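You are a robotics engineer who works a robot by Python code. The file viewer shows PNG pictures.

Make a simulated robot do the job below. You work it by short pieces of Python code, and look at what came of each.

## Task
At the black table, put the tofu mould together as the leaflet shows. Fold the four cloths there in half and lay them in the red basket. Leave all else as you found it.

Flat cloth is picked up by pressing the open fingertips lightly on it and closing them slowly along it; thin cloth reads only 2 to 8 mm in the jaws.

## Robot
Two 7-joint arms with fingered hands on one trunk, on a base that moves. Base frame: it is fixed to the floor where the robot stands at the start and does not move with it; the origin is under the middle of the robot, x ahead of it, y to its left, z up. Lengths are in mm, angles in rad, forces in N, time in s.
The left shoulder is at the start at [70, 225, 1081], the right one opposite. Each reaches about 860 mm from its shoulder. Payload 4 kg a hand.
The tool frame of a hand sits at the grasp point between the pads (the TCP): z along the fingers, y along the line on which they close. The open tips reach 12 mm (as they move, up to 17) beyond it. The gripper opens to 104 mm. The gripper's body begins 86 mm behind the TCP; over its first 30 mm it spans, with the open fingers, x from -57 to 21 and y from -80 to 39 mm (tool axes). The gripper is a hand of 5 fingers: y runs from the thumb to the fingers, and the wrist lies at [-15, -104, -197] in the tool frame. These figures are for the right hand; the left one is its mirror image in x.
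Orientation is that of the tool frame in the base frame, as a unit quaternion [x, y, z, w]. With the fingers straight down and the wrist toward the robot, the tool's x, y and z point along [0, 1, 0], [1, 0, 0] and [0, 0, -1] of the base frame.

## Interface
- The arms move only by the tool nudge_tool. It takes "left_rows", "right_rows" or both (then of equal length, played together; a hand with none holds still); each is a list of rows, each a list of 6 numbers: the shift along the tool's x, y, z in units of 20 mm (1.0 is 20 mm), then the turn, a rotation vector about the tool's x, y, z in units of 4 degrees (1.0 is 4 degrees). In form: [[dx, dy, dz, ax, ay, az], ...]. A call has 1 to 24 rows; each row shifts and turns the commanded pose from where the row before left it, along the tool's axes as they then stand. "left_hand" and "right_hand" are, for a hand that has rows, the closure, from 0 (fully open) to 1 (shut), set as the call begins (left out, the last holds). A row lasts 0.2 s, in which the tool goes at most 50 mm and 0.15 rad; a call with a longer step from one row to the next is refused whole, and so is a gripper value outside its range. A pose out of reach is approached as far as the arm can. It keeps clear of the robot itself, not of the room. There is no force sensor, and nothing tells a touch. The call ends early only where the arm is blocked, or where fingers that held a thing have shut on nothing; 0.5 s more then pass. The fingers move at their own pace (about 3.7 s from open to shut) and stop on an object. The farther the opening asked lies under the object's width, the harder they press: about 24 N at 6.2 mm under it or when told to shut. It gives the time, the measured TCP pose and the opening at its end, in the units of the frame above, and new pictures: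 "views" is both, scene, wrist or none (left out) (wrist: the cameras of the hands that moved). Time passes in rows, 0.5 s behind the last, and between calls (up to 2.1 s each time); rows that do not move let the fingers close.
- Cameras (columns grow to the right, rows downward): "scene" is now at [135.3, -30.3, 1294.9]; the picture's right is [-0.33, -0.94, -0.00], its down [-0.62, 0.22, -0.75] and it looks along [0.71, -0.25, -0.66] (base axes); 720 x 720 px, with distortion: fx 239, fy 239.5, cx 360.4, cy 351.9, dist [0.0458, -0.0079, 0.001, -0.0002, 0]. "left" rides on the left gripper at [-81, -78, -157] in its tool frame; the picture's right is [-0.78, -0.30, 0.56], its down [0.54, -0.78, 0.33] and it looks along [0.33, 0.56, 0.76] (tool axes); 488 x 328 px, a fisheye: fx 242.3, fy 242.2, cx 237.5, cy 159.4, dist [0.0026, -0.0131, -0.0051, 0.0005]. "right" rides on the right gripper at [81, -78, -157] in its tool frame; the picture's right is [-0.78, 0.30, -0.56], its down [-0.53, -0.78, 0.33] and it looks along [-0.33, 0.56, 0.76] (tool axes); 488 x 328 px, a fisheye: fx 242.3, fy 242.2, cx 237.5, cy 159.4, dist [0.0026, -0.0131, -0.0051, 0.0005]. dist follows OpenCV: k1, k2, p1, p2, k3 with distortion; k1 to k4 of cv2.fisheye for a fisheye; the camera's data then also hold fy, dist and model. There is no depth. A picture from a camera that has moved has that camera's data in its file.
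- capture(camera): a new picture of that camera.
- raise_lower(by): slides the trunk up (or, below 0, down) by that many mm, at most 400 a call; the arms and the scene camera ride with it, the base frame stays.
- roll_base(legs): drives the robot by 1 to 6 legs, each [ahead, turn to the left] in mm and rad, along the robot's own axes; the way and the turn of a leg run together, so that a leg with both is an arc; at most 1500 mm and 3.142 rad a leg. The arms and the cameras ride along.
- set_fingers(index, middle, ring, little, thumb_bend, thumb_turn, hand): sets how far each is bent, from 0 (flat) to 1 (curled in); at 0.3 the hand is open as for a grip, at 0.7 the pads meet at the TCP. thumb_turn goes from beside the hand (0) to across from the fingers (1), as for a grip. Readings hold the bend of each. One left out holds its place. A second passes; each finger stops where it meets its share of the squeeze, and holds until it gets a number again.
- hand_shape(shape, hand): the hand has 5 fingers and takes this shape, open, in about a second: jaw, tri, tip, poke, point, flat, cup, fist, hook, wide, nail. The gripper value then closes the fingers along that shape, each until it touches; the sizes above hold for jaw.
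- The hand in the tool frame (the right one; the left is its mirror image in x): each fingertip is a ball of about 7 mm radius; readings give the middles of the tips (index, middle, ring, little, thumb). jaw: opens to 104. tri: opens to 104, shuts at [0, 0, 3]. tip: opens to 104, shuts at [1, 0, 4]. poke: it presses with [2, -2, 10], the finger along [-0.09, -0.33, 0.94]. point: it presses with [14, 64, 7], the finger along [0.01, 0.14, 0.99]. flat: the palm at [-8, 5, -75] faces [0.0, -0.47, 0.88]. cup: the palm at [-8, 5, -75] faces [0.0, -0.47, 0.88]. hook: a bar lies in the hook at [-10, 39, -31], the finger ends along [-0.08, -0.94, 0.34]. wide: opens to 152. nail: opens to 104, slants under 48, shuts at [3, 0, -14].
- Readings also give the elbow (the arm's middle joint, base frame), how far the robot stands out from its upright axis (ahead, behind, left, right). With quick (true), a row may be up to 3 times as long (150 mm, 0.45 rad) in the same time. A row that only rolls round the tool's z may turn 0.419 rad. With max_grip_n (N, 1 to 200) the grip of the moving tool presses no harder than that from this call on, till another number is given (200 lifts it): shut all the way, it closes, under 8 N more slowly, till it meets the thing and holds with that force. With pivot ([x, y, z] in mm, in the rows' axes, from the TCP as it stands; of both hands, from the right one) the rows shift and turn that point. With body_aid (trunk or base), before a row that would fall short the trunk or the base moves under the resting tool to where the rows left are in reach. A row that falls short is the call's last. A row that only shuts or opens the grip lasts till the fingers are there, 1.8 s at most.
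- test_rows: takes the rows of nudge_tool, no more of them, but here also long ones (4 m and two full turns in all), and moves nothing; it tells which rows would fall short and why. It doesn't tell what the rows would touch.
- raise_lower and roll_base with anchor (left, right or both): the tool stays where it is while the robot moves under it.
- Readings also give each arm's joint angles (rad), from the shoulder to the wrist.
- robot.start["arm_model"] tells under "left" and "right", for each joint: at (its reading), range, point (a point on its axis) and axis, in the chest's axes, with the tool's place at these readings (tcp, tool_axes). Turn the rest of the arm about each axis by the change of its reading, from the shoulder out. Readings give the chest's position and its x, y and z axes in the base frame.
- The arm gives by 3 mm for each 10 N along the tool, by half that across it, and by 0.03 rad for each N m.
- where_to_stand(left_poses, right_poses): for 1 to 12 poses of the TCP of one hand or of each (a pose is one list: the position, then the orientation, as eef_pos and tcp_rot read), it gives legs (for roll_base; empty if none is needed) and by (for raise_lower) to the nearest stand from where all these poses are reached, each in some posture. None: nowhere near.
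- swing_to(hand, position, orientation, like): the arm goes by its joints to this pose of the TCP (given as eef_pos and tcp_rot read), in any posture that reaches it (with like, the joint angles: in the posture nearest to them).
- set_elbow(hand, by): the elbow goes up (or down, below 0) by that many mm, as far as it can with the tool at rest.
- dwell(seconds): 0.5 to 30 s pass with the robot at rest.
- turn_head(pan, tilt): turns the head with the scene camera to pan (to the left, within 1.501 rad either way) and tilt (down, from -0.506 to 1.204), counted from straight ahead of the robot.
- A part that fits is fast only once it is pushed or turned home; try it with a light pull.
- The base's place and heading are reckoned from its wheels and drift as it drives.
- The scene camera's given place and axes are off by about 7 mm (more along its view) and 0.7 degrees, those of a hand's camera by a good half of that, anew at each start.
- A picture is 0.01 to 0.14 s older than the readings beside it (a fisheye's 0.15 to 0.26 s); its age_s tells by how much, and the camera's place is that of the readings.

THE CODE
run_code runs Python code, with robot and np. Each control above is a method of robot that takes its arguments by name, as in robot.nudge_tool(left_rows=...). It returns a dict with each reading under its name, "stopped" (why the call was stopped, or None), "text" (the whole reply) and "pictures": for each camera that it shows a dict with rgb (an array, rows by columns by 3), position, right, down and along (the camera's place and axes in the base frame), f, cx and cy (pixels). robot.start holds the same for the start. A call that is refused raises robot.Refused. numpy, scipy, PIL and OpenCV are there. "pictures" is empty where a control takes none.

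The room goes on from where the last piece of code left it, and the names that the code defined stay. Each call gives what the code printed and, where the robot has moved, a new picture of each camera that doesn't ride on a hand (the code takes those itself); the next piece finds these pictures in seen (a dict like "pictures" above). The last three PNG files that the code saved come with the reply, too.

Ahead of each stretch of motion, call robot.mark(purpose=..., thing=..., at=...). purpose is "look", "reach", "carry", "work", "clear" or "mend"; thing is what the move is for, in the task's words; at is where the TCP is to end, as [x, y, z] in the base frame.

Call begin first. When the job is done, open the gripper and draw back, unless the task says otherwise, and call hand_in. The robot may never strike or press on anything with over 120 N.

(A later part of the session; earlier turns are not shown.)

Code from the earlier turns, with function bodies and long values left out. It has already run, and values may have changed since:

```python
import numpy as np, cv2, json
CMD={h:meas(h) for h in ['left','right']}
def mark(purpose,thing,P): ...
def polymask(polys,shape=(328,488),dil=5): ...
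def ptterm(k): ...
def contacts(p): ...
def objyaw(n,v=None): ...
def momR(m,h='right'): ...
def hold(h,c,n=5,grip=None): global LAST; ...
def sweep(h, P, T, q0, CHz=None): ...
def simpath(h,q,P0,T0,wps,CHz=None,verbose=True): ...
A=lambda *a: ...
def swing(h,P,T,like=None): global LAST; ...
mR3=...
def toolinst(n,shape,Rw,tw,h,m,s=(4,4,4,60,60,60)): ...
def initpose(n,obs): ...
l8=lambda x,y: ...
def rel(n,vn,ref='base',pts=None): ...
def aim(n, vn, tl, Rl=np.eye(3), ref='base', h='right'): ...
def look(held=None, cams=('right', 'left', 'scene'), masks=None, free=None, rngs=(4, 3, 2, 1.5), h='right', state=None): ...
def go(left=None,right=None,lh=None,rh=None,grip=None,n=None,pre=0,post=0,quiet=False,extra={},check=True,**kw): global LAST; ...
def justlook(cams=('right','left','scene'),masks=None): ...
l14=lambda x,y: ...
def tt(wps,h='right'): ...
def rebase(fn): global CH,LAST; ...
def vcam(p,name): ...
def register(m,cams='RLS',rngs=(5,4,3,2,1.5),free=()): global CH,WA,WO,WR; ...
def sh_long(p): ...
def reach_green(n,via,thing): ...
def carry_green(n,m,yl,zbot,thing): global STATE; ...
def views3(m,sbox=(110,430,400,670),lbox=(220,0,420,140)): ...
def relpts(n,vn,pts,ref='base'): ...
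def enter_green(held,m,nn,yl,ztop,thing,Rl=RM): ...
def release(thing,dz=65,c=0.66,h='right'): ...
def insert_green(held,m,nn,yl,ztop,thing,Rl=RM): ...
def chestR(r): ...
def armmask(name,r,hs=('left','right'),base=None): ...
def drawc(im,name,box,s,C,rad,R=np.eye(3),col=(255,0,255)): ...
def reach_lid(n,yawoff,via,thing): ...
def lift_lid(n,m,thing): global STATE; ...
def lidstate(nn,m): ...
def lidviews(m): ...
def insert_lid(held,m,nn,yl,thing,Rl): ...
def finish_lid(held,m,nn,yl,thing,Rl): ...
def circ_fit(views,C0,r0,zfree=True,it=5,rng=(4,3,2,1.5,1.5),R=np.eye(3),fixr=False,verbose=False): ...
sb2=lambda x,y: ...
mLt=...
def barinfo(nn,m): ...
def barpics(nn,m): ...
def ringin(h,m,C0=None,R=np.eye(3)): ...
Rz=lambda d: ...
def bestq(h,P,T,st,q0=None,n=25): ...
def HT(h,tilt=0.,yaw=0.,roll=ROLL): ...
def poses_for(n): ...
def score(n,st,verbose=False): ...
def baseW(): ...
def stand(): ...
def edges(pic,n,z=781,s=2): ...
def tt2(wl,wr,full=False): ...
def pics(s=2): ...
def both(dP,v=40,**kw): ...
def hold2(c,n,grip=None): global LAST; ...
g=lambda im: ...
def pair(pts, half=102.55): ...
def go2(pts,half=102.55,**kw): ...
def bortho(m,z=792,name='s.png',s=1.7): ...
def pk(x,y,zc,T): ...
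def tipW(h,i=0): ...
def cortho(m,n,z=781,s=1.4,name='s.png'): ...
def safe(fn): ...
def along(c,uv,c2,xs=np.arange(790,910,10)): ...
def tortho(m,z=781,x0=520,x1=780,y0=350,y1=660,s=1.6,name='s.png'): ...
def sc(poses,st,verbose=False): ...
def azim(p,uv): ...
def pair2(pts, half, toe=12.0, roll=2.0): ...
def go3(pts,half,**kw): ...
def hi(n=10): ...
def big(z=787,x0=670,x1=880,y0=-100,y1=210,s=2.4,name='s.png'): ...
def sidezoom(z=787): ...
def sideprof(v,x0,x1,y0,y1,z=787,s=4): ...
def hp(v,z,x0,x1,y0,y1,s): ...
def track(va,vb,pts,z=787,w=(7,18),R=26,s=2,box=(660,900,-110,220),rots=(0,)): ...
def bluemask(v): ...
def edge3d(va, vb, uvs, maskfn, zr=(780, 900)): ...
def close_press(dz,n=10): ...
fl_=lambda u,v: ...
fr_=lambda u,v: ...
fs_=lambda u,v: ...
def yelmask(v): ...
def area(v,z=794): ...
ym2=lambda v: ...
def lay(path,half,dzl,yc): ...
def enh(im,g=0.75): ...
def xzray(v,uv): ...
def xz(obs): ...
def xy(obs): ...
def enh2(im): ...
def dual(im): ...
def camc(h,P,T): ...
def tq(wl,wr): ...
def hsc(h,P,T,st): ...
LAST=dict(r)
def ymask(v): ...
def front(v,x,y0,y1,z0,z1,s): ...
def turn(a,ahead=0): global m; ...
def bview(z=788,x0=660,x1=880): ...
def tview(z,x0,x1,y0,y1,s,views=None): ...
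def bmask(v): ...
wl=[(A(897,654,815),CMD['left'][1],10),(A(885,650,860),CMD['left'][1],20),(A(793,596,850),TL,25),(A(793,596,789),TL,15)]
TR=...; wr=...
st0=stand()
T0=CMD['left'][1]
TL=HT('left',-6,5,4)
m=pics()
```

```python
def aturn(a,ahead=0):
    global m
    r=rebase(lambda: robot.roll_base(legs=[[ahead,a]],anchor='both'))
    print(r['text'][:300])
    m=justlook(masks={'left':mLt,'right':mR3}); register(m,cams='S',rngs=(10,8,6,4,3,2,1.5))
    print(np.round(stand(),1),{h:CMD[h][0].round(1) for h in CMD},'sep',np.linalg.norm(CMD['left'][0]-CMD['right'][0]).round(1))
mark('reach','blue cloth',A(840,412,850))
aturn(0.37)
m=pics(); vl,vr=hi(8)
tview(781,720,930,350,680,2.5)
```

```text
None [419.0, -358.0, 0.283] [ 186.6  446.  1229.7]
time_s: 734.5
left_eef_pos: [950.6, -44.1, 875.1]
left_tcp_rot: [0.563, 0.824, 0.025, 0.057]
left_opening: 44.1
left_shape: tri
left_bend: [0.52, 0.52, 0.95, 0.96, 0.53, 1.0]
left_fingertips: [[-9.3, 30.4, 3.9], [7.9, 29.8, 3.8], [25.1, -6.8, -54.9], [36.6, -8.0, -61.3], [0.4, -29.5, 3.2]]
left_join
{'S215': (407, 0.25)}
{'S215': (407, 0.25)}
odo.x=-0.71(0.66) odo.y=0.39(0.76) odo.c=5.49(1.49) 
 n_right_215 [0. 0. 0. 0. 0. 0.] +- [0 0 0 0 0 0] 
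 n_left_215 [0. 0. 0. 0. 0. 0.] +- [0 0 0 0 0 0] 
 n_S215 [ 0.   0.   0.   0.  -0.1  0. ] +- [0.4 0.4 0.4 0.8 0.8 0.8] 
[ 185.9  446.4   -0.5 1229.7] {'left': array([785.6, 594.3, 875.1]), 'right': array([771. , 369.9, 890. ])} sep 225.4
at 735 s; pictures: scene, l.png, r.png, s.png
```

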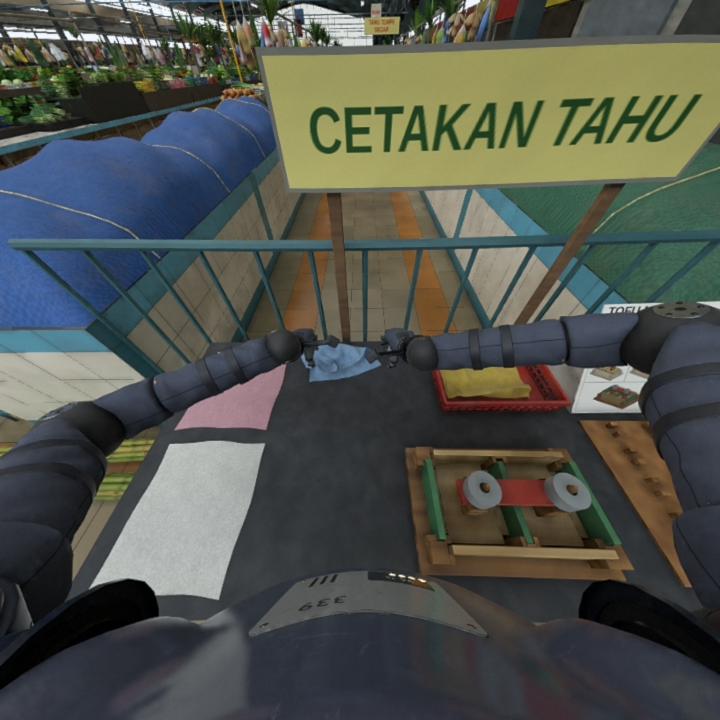

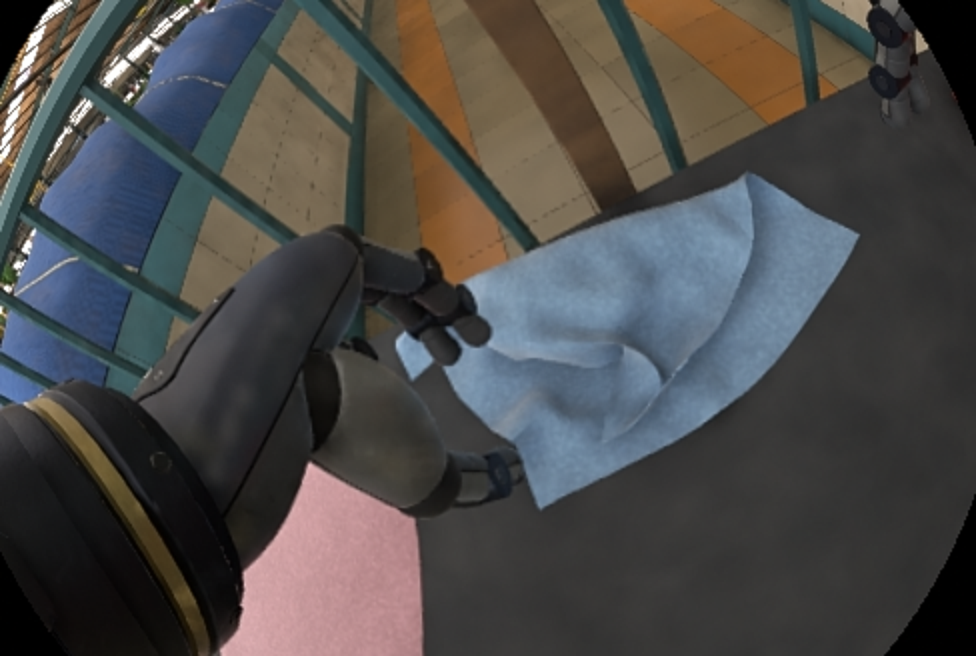

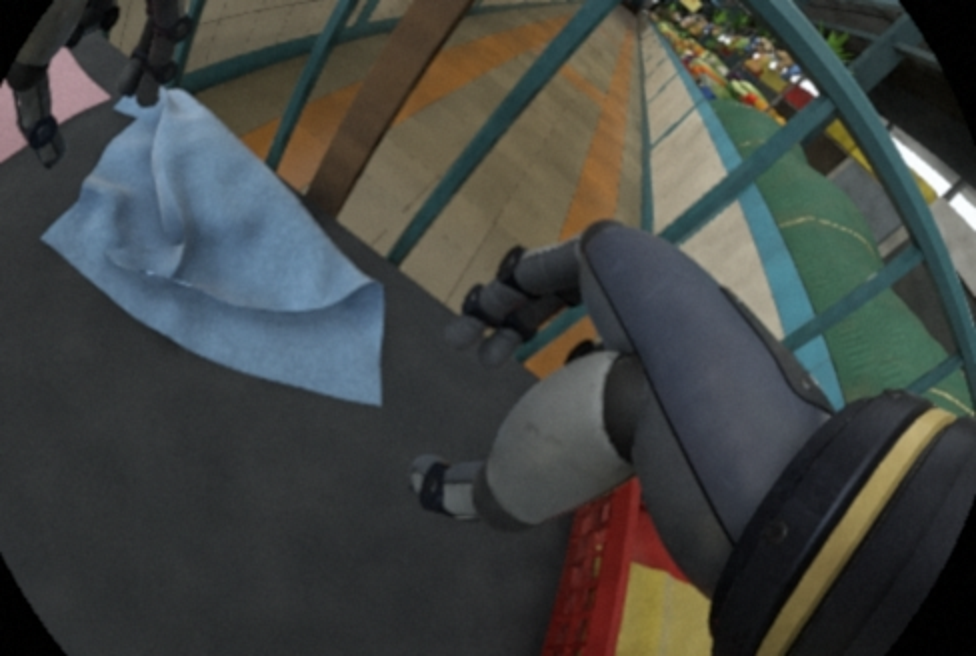

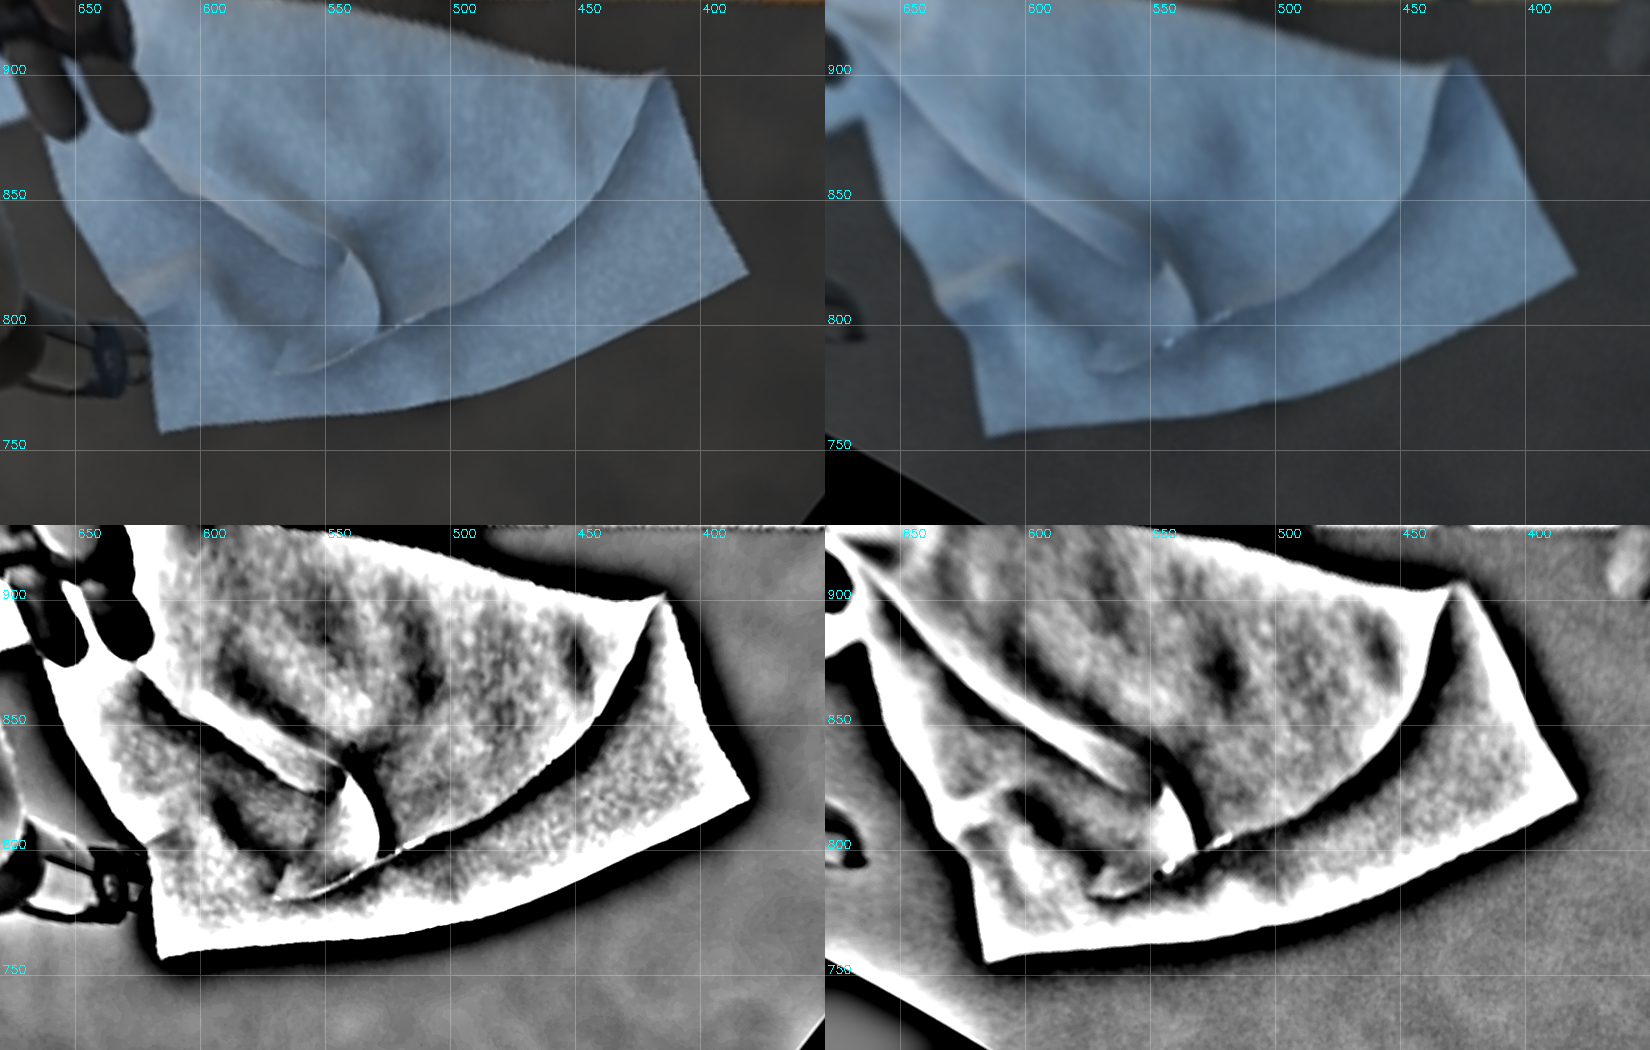

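```python
TL=HT('left',-1.5,5,5); TR=HT('right',-1.5,20,5)
def camW(h,P,T): return P+T@A(-81 if h=='left' else 81,-78,-157)
PL=A(797,599,789.5); PR=A(843,412,790.5)
print(np.linalg.norm(camW('left',PL,TL)-camW('right',PR,TR)))
wl=[(PL+A(0,0,35),TL,25),(PL+A(0,0,14),TL,14)]
wr=[(PR+A(-4,-4,40),TR,28),(PR+A(0,0,14),TR,14)]
print(tq(wl+[(PL,TL,8)],wr+[(PR,TR,8)]))
mark('reach','blue cloth',PR)
go(left=wl,right=wr,rh=0.61)
print(LAST['right_fingertips'])
m=pics(); vl,vr=hi(6)
tview(781,720,930,350,680,2.5)
for h in ('left','right'): print(h,[tipW(h,i).round(1) for i in (0,1,4)])
```

```text
81.2529175109288
every row is in reach
t 736.9 stopped None
left P [797.3 599.3 803.5] err [0.3 0.3 0. ] rot err(deg,W) [0.07, -0.19, -0.04] open 44.1 q [0.86, 0.61, -1.26, 1.53, 0.42, -1.02, 1.2] elbow [ 476.  844. 1052.]
right P [843.  412.  804.9] err [0.  0.  0.4] rot err(deg,W) [-0.03, 0.0, 0.16] open 40.9 q [1.44, 0.22, -2.18, 1.13, 1.03, -0.4, 1.14] elbow [ 575.  161. 1176.]
[[9.3, 27.0, 3.8], [-9.1, 26.8, 3.6], [-25.0, -6.8, -55.6], [-36.0, -7.8, -62.9], [-0.1, -27.9, 2.7]]
left [array([828.5, 592.4, 801.3]), array([826.5, 609.4, 799.9]), array([768.1, 596.9, 799.4])]
right [array([865.1, 430.3, 802.6]), array([871.3, 413.1, 801.2]), array([816.9, 402.5, 801.5])]
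at 737 s; pictures: scene, l.png, r.png, s.png
```

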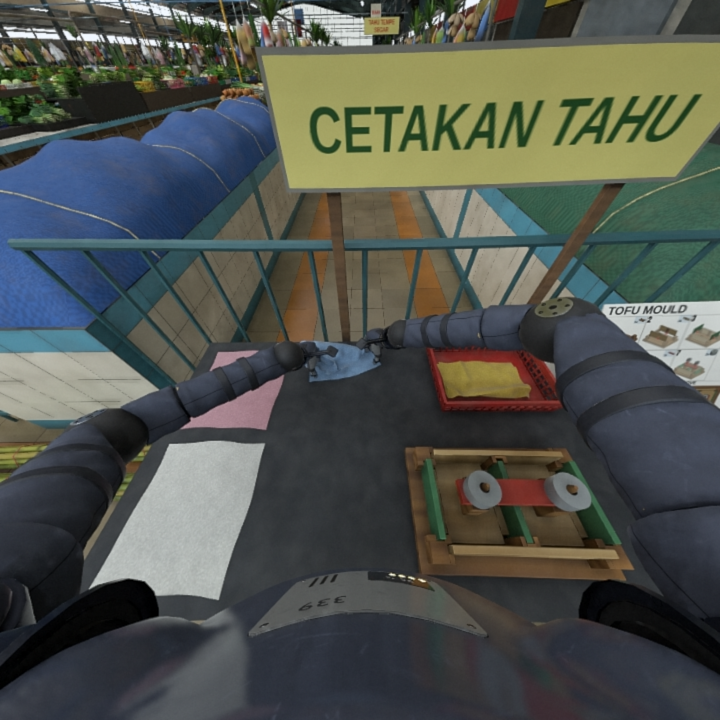

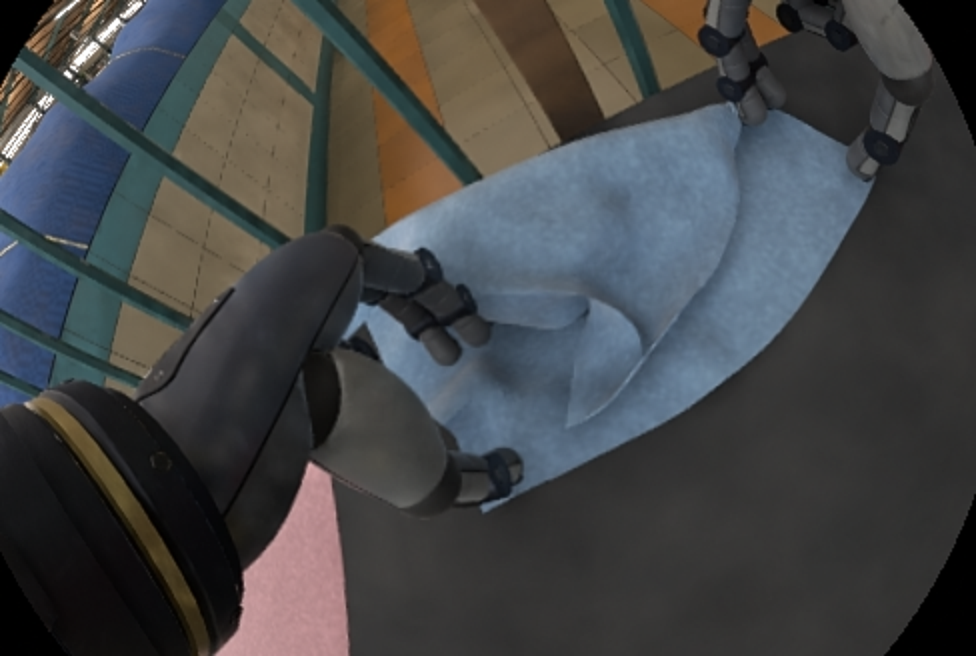

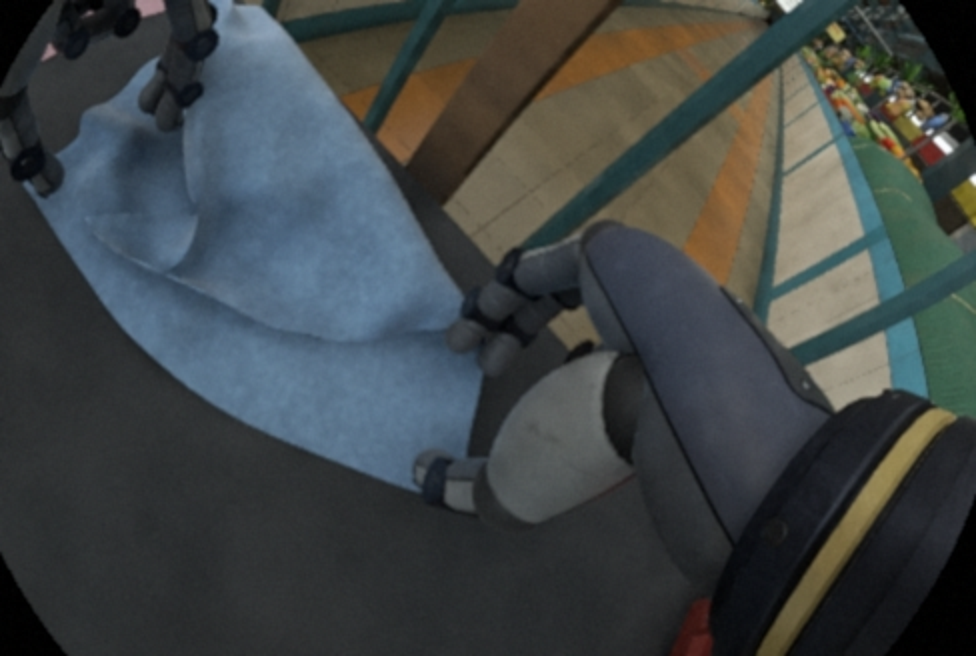

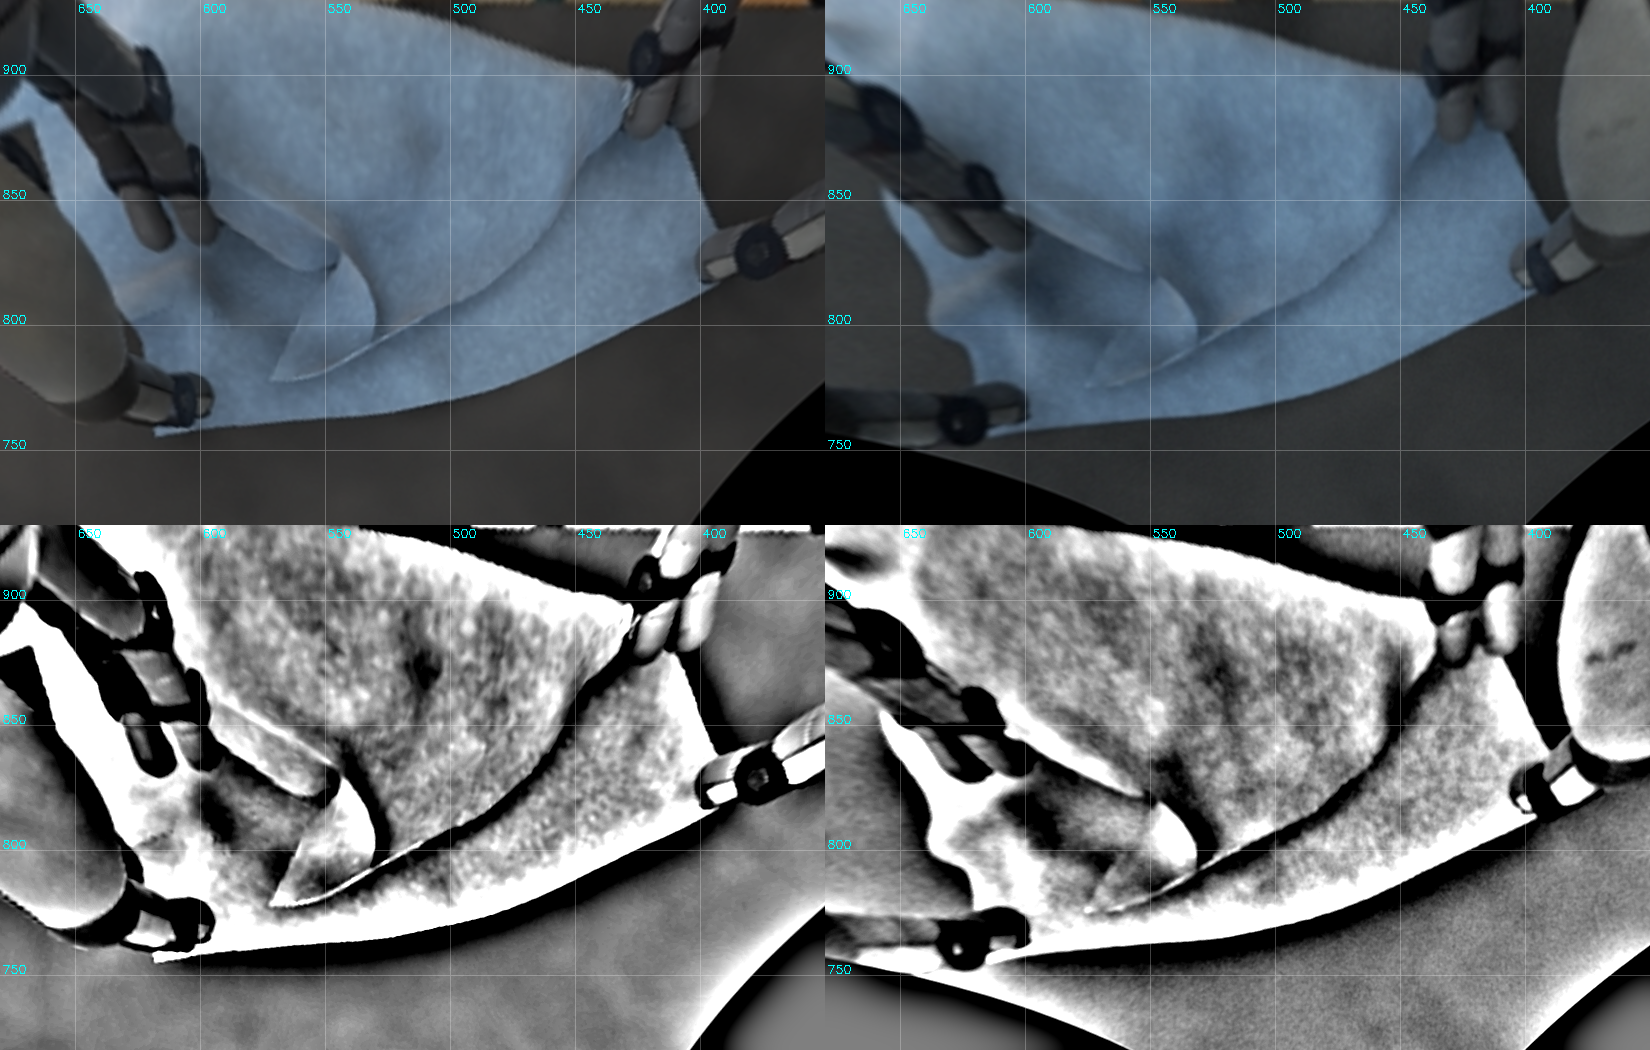

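```python
PR=A(844,410.5,790.5)
mark('reach','blue cloth',PR)
go(left=[(PL,TL,6)],right=[(PR,TR,6)],post=1,quiet=True)
go(left=[(PL-A(0,0,2),TL,5)],right=[(PR-A(0,0,1.5),TR,5)],lh=1.0,rh=1.0,post=9,check=False)
def gaps():
    for h in ('left','right'):
        f=np.array(LAST[h+'_fingertips']); print(h,'gap idx %.1f mid %.1f'%(f[0,1]-f[4,1],f[1,1]-f[4,1]),'open',LAST[h+'_opening'],f[[0,1,4]].tolist())
gaps(); m=pics()
```

```text
t 740.8 stopped None
left P [795.3 598.7 791.1] err [-1.7 -0.3  3.6] rot err(deg,W) [0.02, 0.06, -0.14] open 6.1 q [0.85, 0.6, -1.27, 1.5, 0.41, -0.99, 1.2] elbow [ 474.  841. 1047.]
right P [843.4 410.3 790.8] err [-0.6 -0.2  1.8] rot err(deg,W) [0.05, -0.08, 0.16] open 0.0 q [1.38, 0.23, -2.11, 1.08, 1.01, -0.41, 1.08] elbow [ 571.  161. 1157.]
left gap idx 12.5 mid 12.7 open 6.1 [[-7.2, -4.7, 2.7], [11.0, -4.5, 0.3], [-0.7, -17.2, 2.5]]
right gap idx 7.9 mid 6.0 open 0.0 [[8.6, -0.7, 3.0], [-9.1, -2.6, 1.9], [-0.3, -8.6, 1.9]]
at 741 s; pictures: scene, l.png, r.png
```

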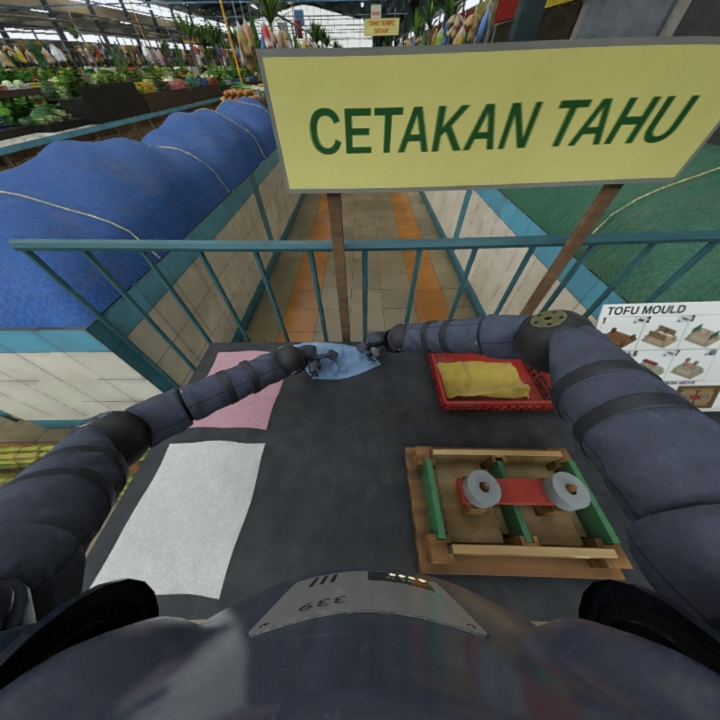

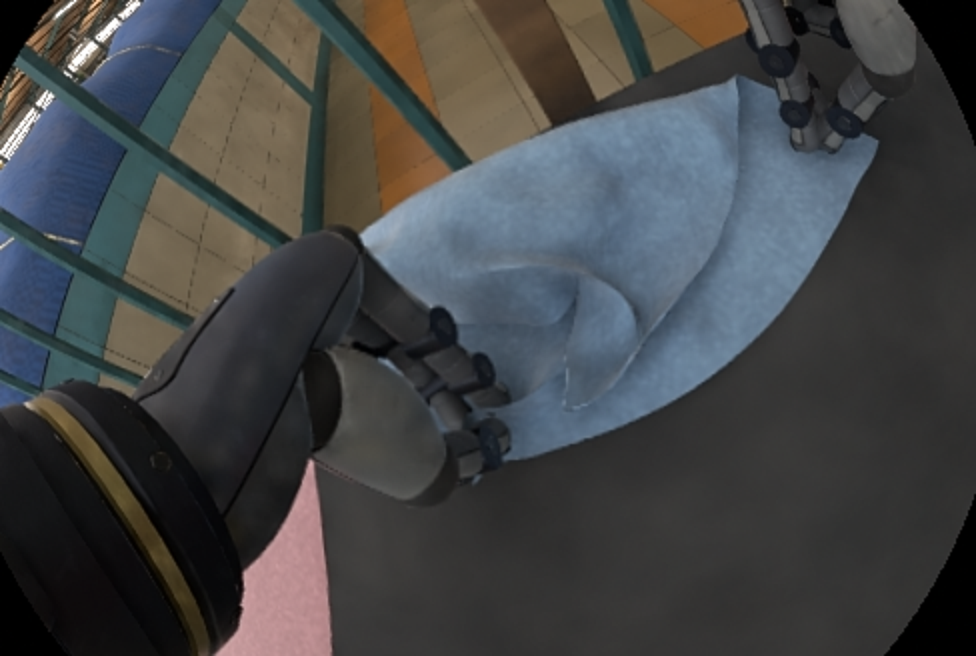

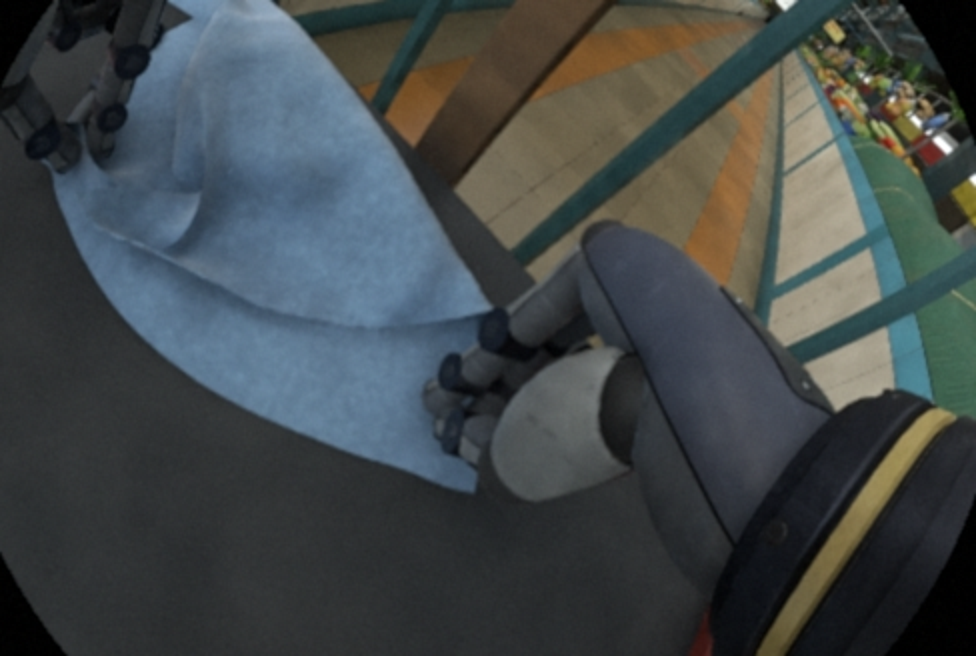

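```python
vl,vr=hi(8)
tview(781,740,930,350,520,4)
for h in ('left','right'): print(h,[tipW(h,i).round(1) for i in (0,1,4)])
```

```text
left [array([791.3, 590.9, 788.9]), array([789.9, 609.2, 789.7]), array([778.3, 596.3, 788.2])]
right [array([839.8, 418.4, 788.5]), array([844.1, 401.1, 788. ]), array([835.5, 407.2, 788.6])]
at 741 s; pictures: s.png
```

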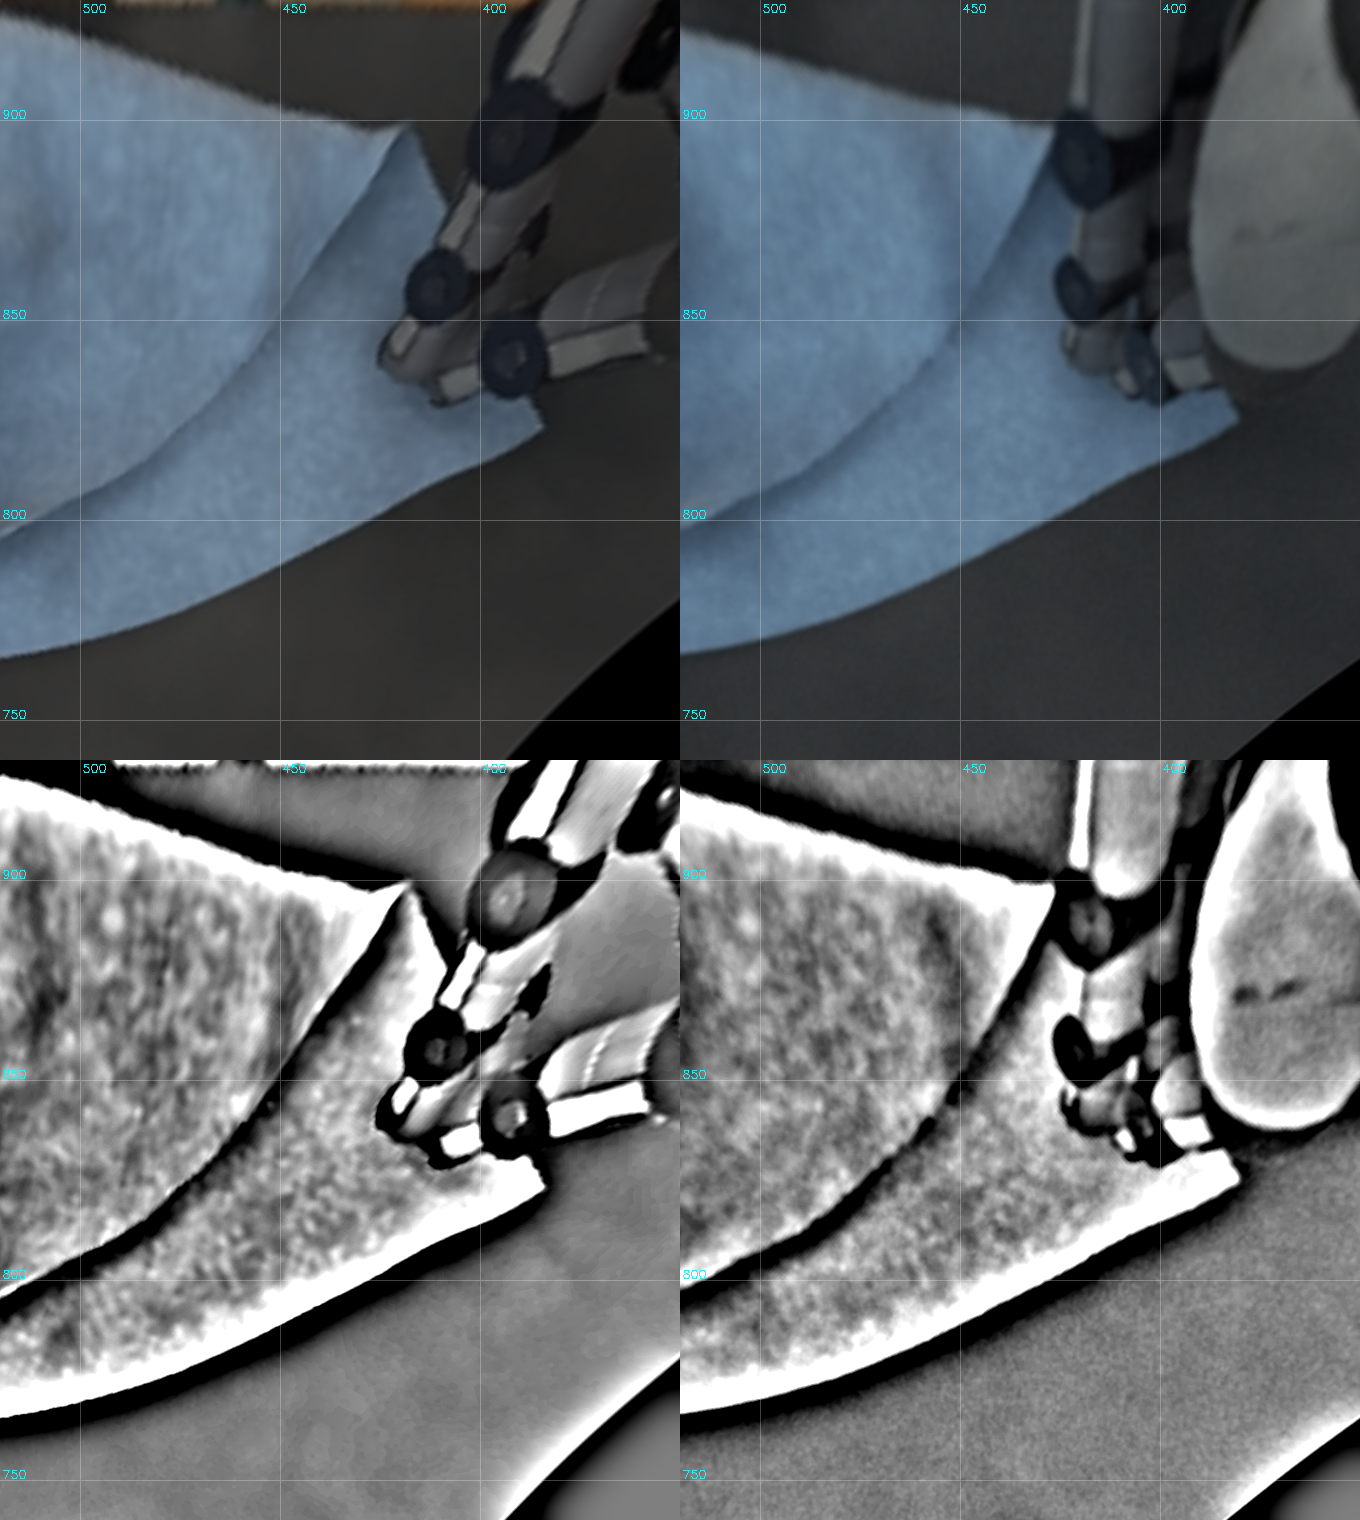

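```python
TR=HT('right',-1.5,22,5)
PR=A(847,412.5,788.3)
mark('mend','blue cloth',PR)
go(right=[(A(845,410,800),TR,6)],quiet=True,check=False)
go(right=[(A(847,409,800),TR,6)],rh=0.57,post=6,quiet=True,check=False)
go(right=[(A(847,411,794),TR,5),(PR,TR,4)],post=1,check=False)
print([tipW('right',i).round(1) for i in (0,1,4)]); gaps()
m=pics()
```

```text
t 745.8 stopped None
right P [847.4 412.4 792.3] err [ 0.4 -0.1  4. ] rot err(deg,W) [-0.1, -0.17, 0.05] open 45.2 q [1.35, 0.23, -2.07, 1.04, 1.1, -0.4, 0.93] elbow [ 569.  161. 1151.]
[array([871.5, 431.4, 789.4]), array([878.2, 416. , 788.2]), array([818.5, 400. , 788.5])]
left gap idx 13.4 mid 10.2 open 0.0 [[-10.0, -2.8, 1.6], [9.6, -6.0, 1.0], [-1.6, -16.2, 2.0]]
right gap idx 60.9 mid 61.3 open 45.2 [[8.3, 29.4, 4.4], [-8.6, 29.8, 4.2], [-0.8, -31.5, 2.9]]
at 746 s; pictures: scene, l.png, r.png
```

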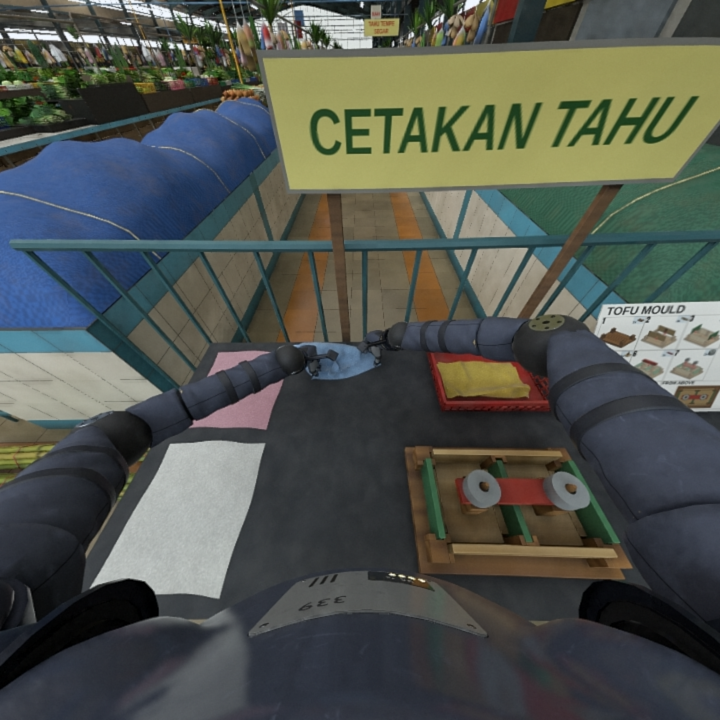

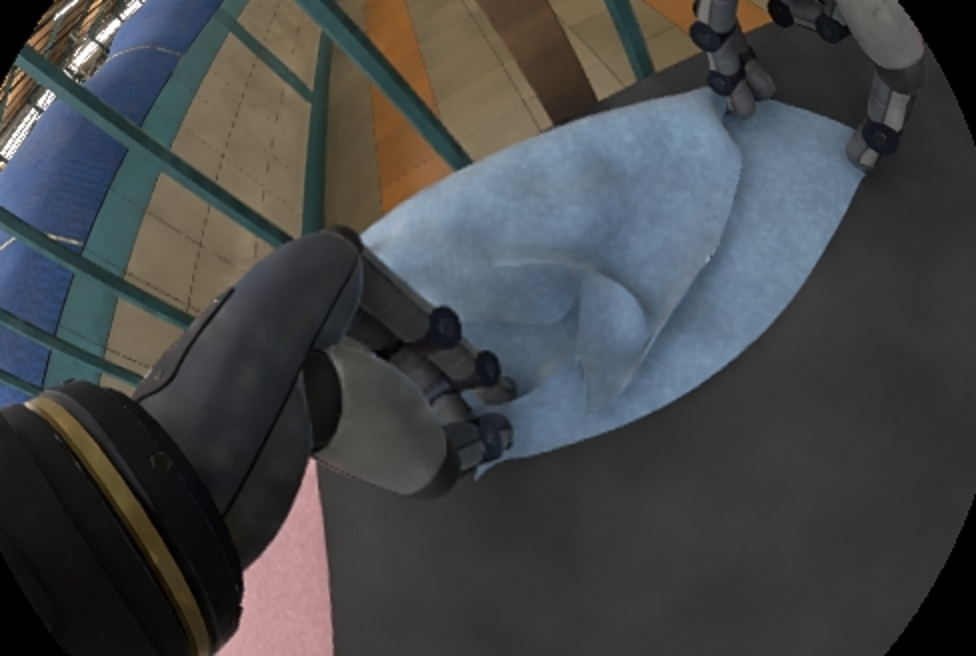

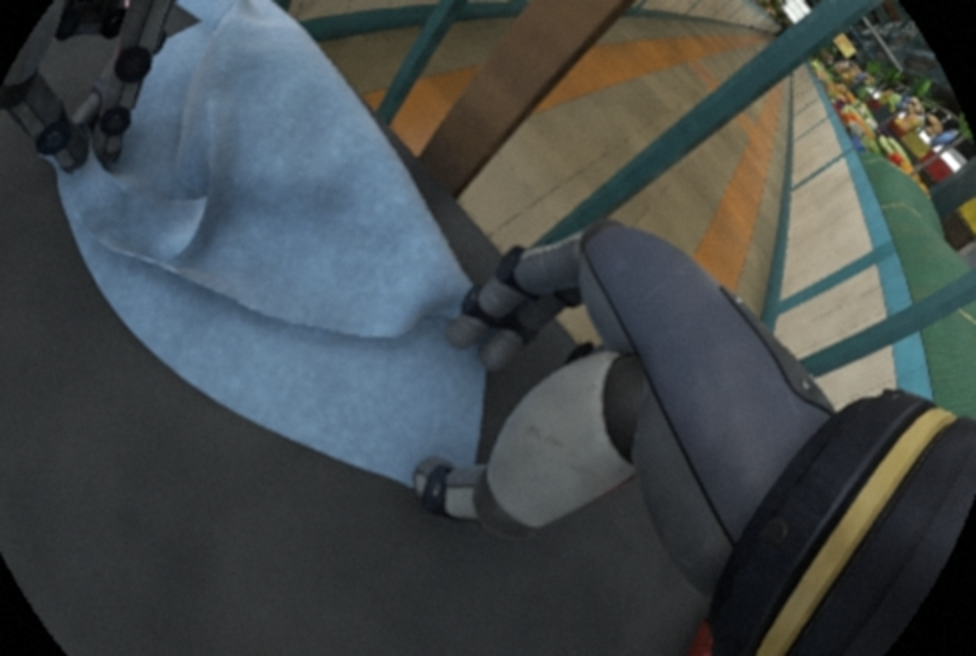

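```python
go(right=[(PR-A(0,0,1.3),TR,5)],rh=1.0,post=9,check=False)
gaps(); m=pics()
```

```text
t 748.2 stopped None
right P [846.8 412.2 788.8] err [-0.2 -0.3  1.8] rot err(deg,W) [-0.01, -0.25, 0.05] open 2.0 q [1.35, 0.23, -2.07, 1.04, 1.08, -0.4, 0.94] elbow [ 569.  161. 1148.]
left gap idx 13.4 mid 10.2 open 0.0 [[-10.0, -2.8, 1.6], [9.6, -6.0, 1.0], [-1.6, -16.2, 2.0]]
right gap idx 6.2 mid 4.0 open 2.0 [[7.6, -2.5, 2.2], [-10.3, -4.7, -0.5], [0.2, -8.7, 0.2]]
at 748 s; pictures: scene, l.png, r.png
```

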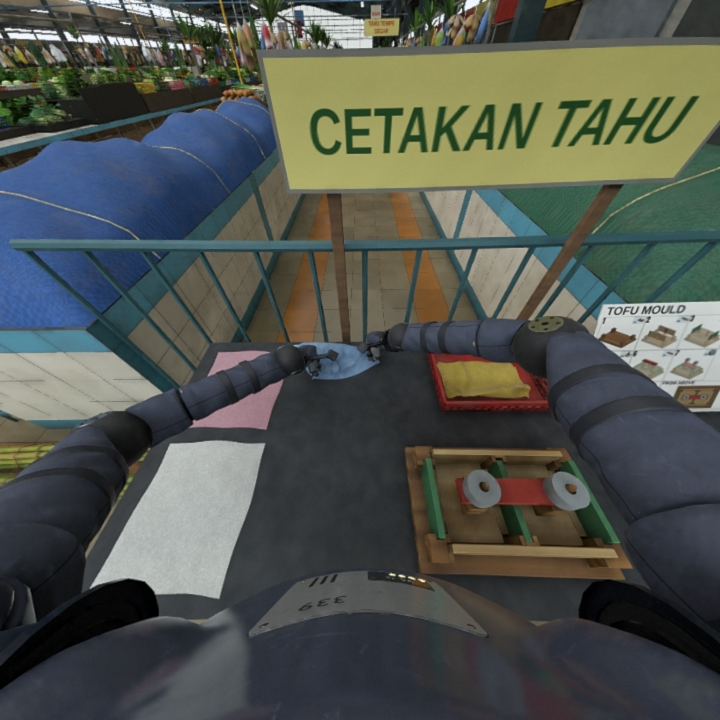

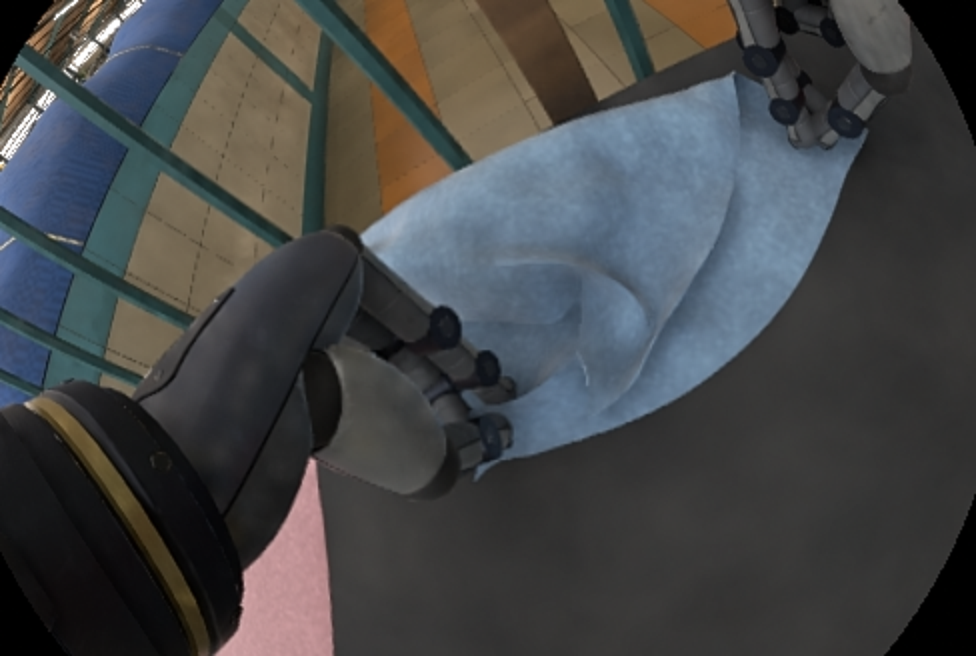

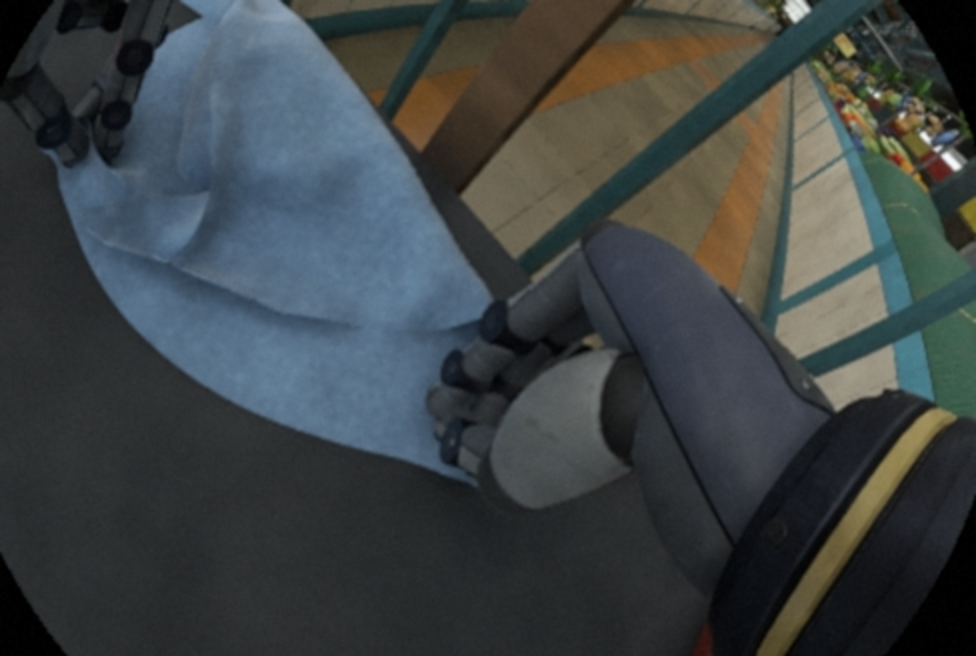

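```python
vl,vr=hi(10)
tview(781,740,930,350,520,4)
for h in ('left','right'): print(h,[tipW(h,i).round(1) for i in (0,1,4)])
```

```text
left [array([793.1, 589.3, 790.7]), array([788.3, 608.5, 789.5]), array([779.1, 596.5, 789.2])]
right [array([841.7, 418.5, 787.2]), array([846.4, 400.9, 788.3]), array([838.7, 409.1, 788.4])]
at 748 s; pictures: s.png
```

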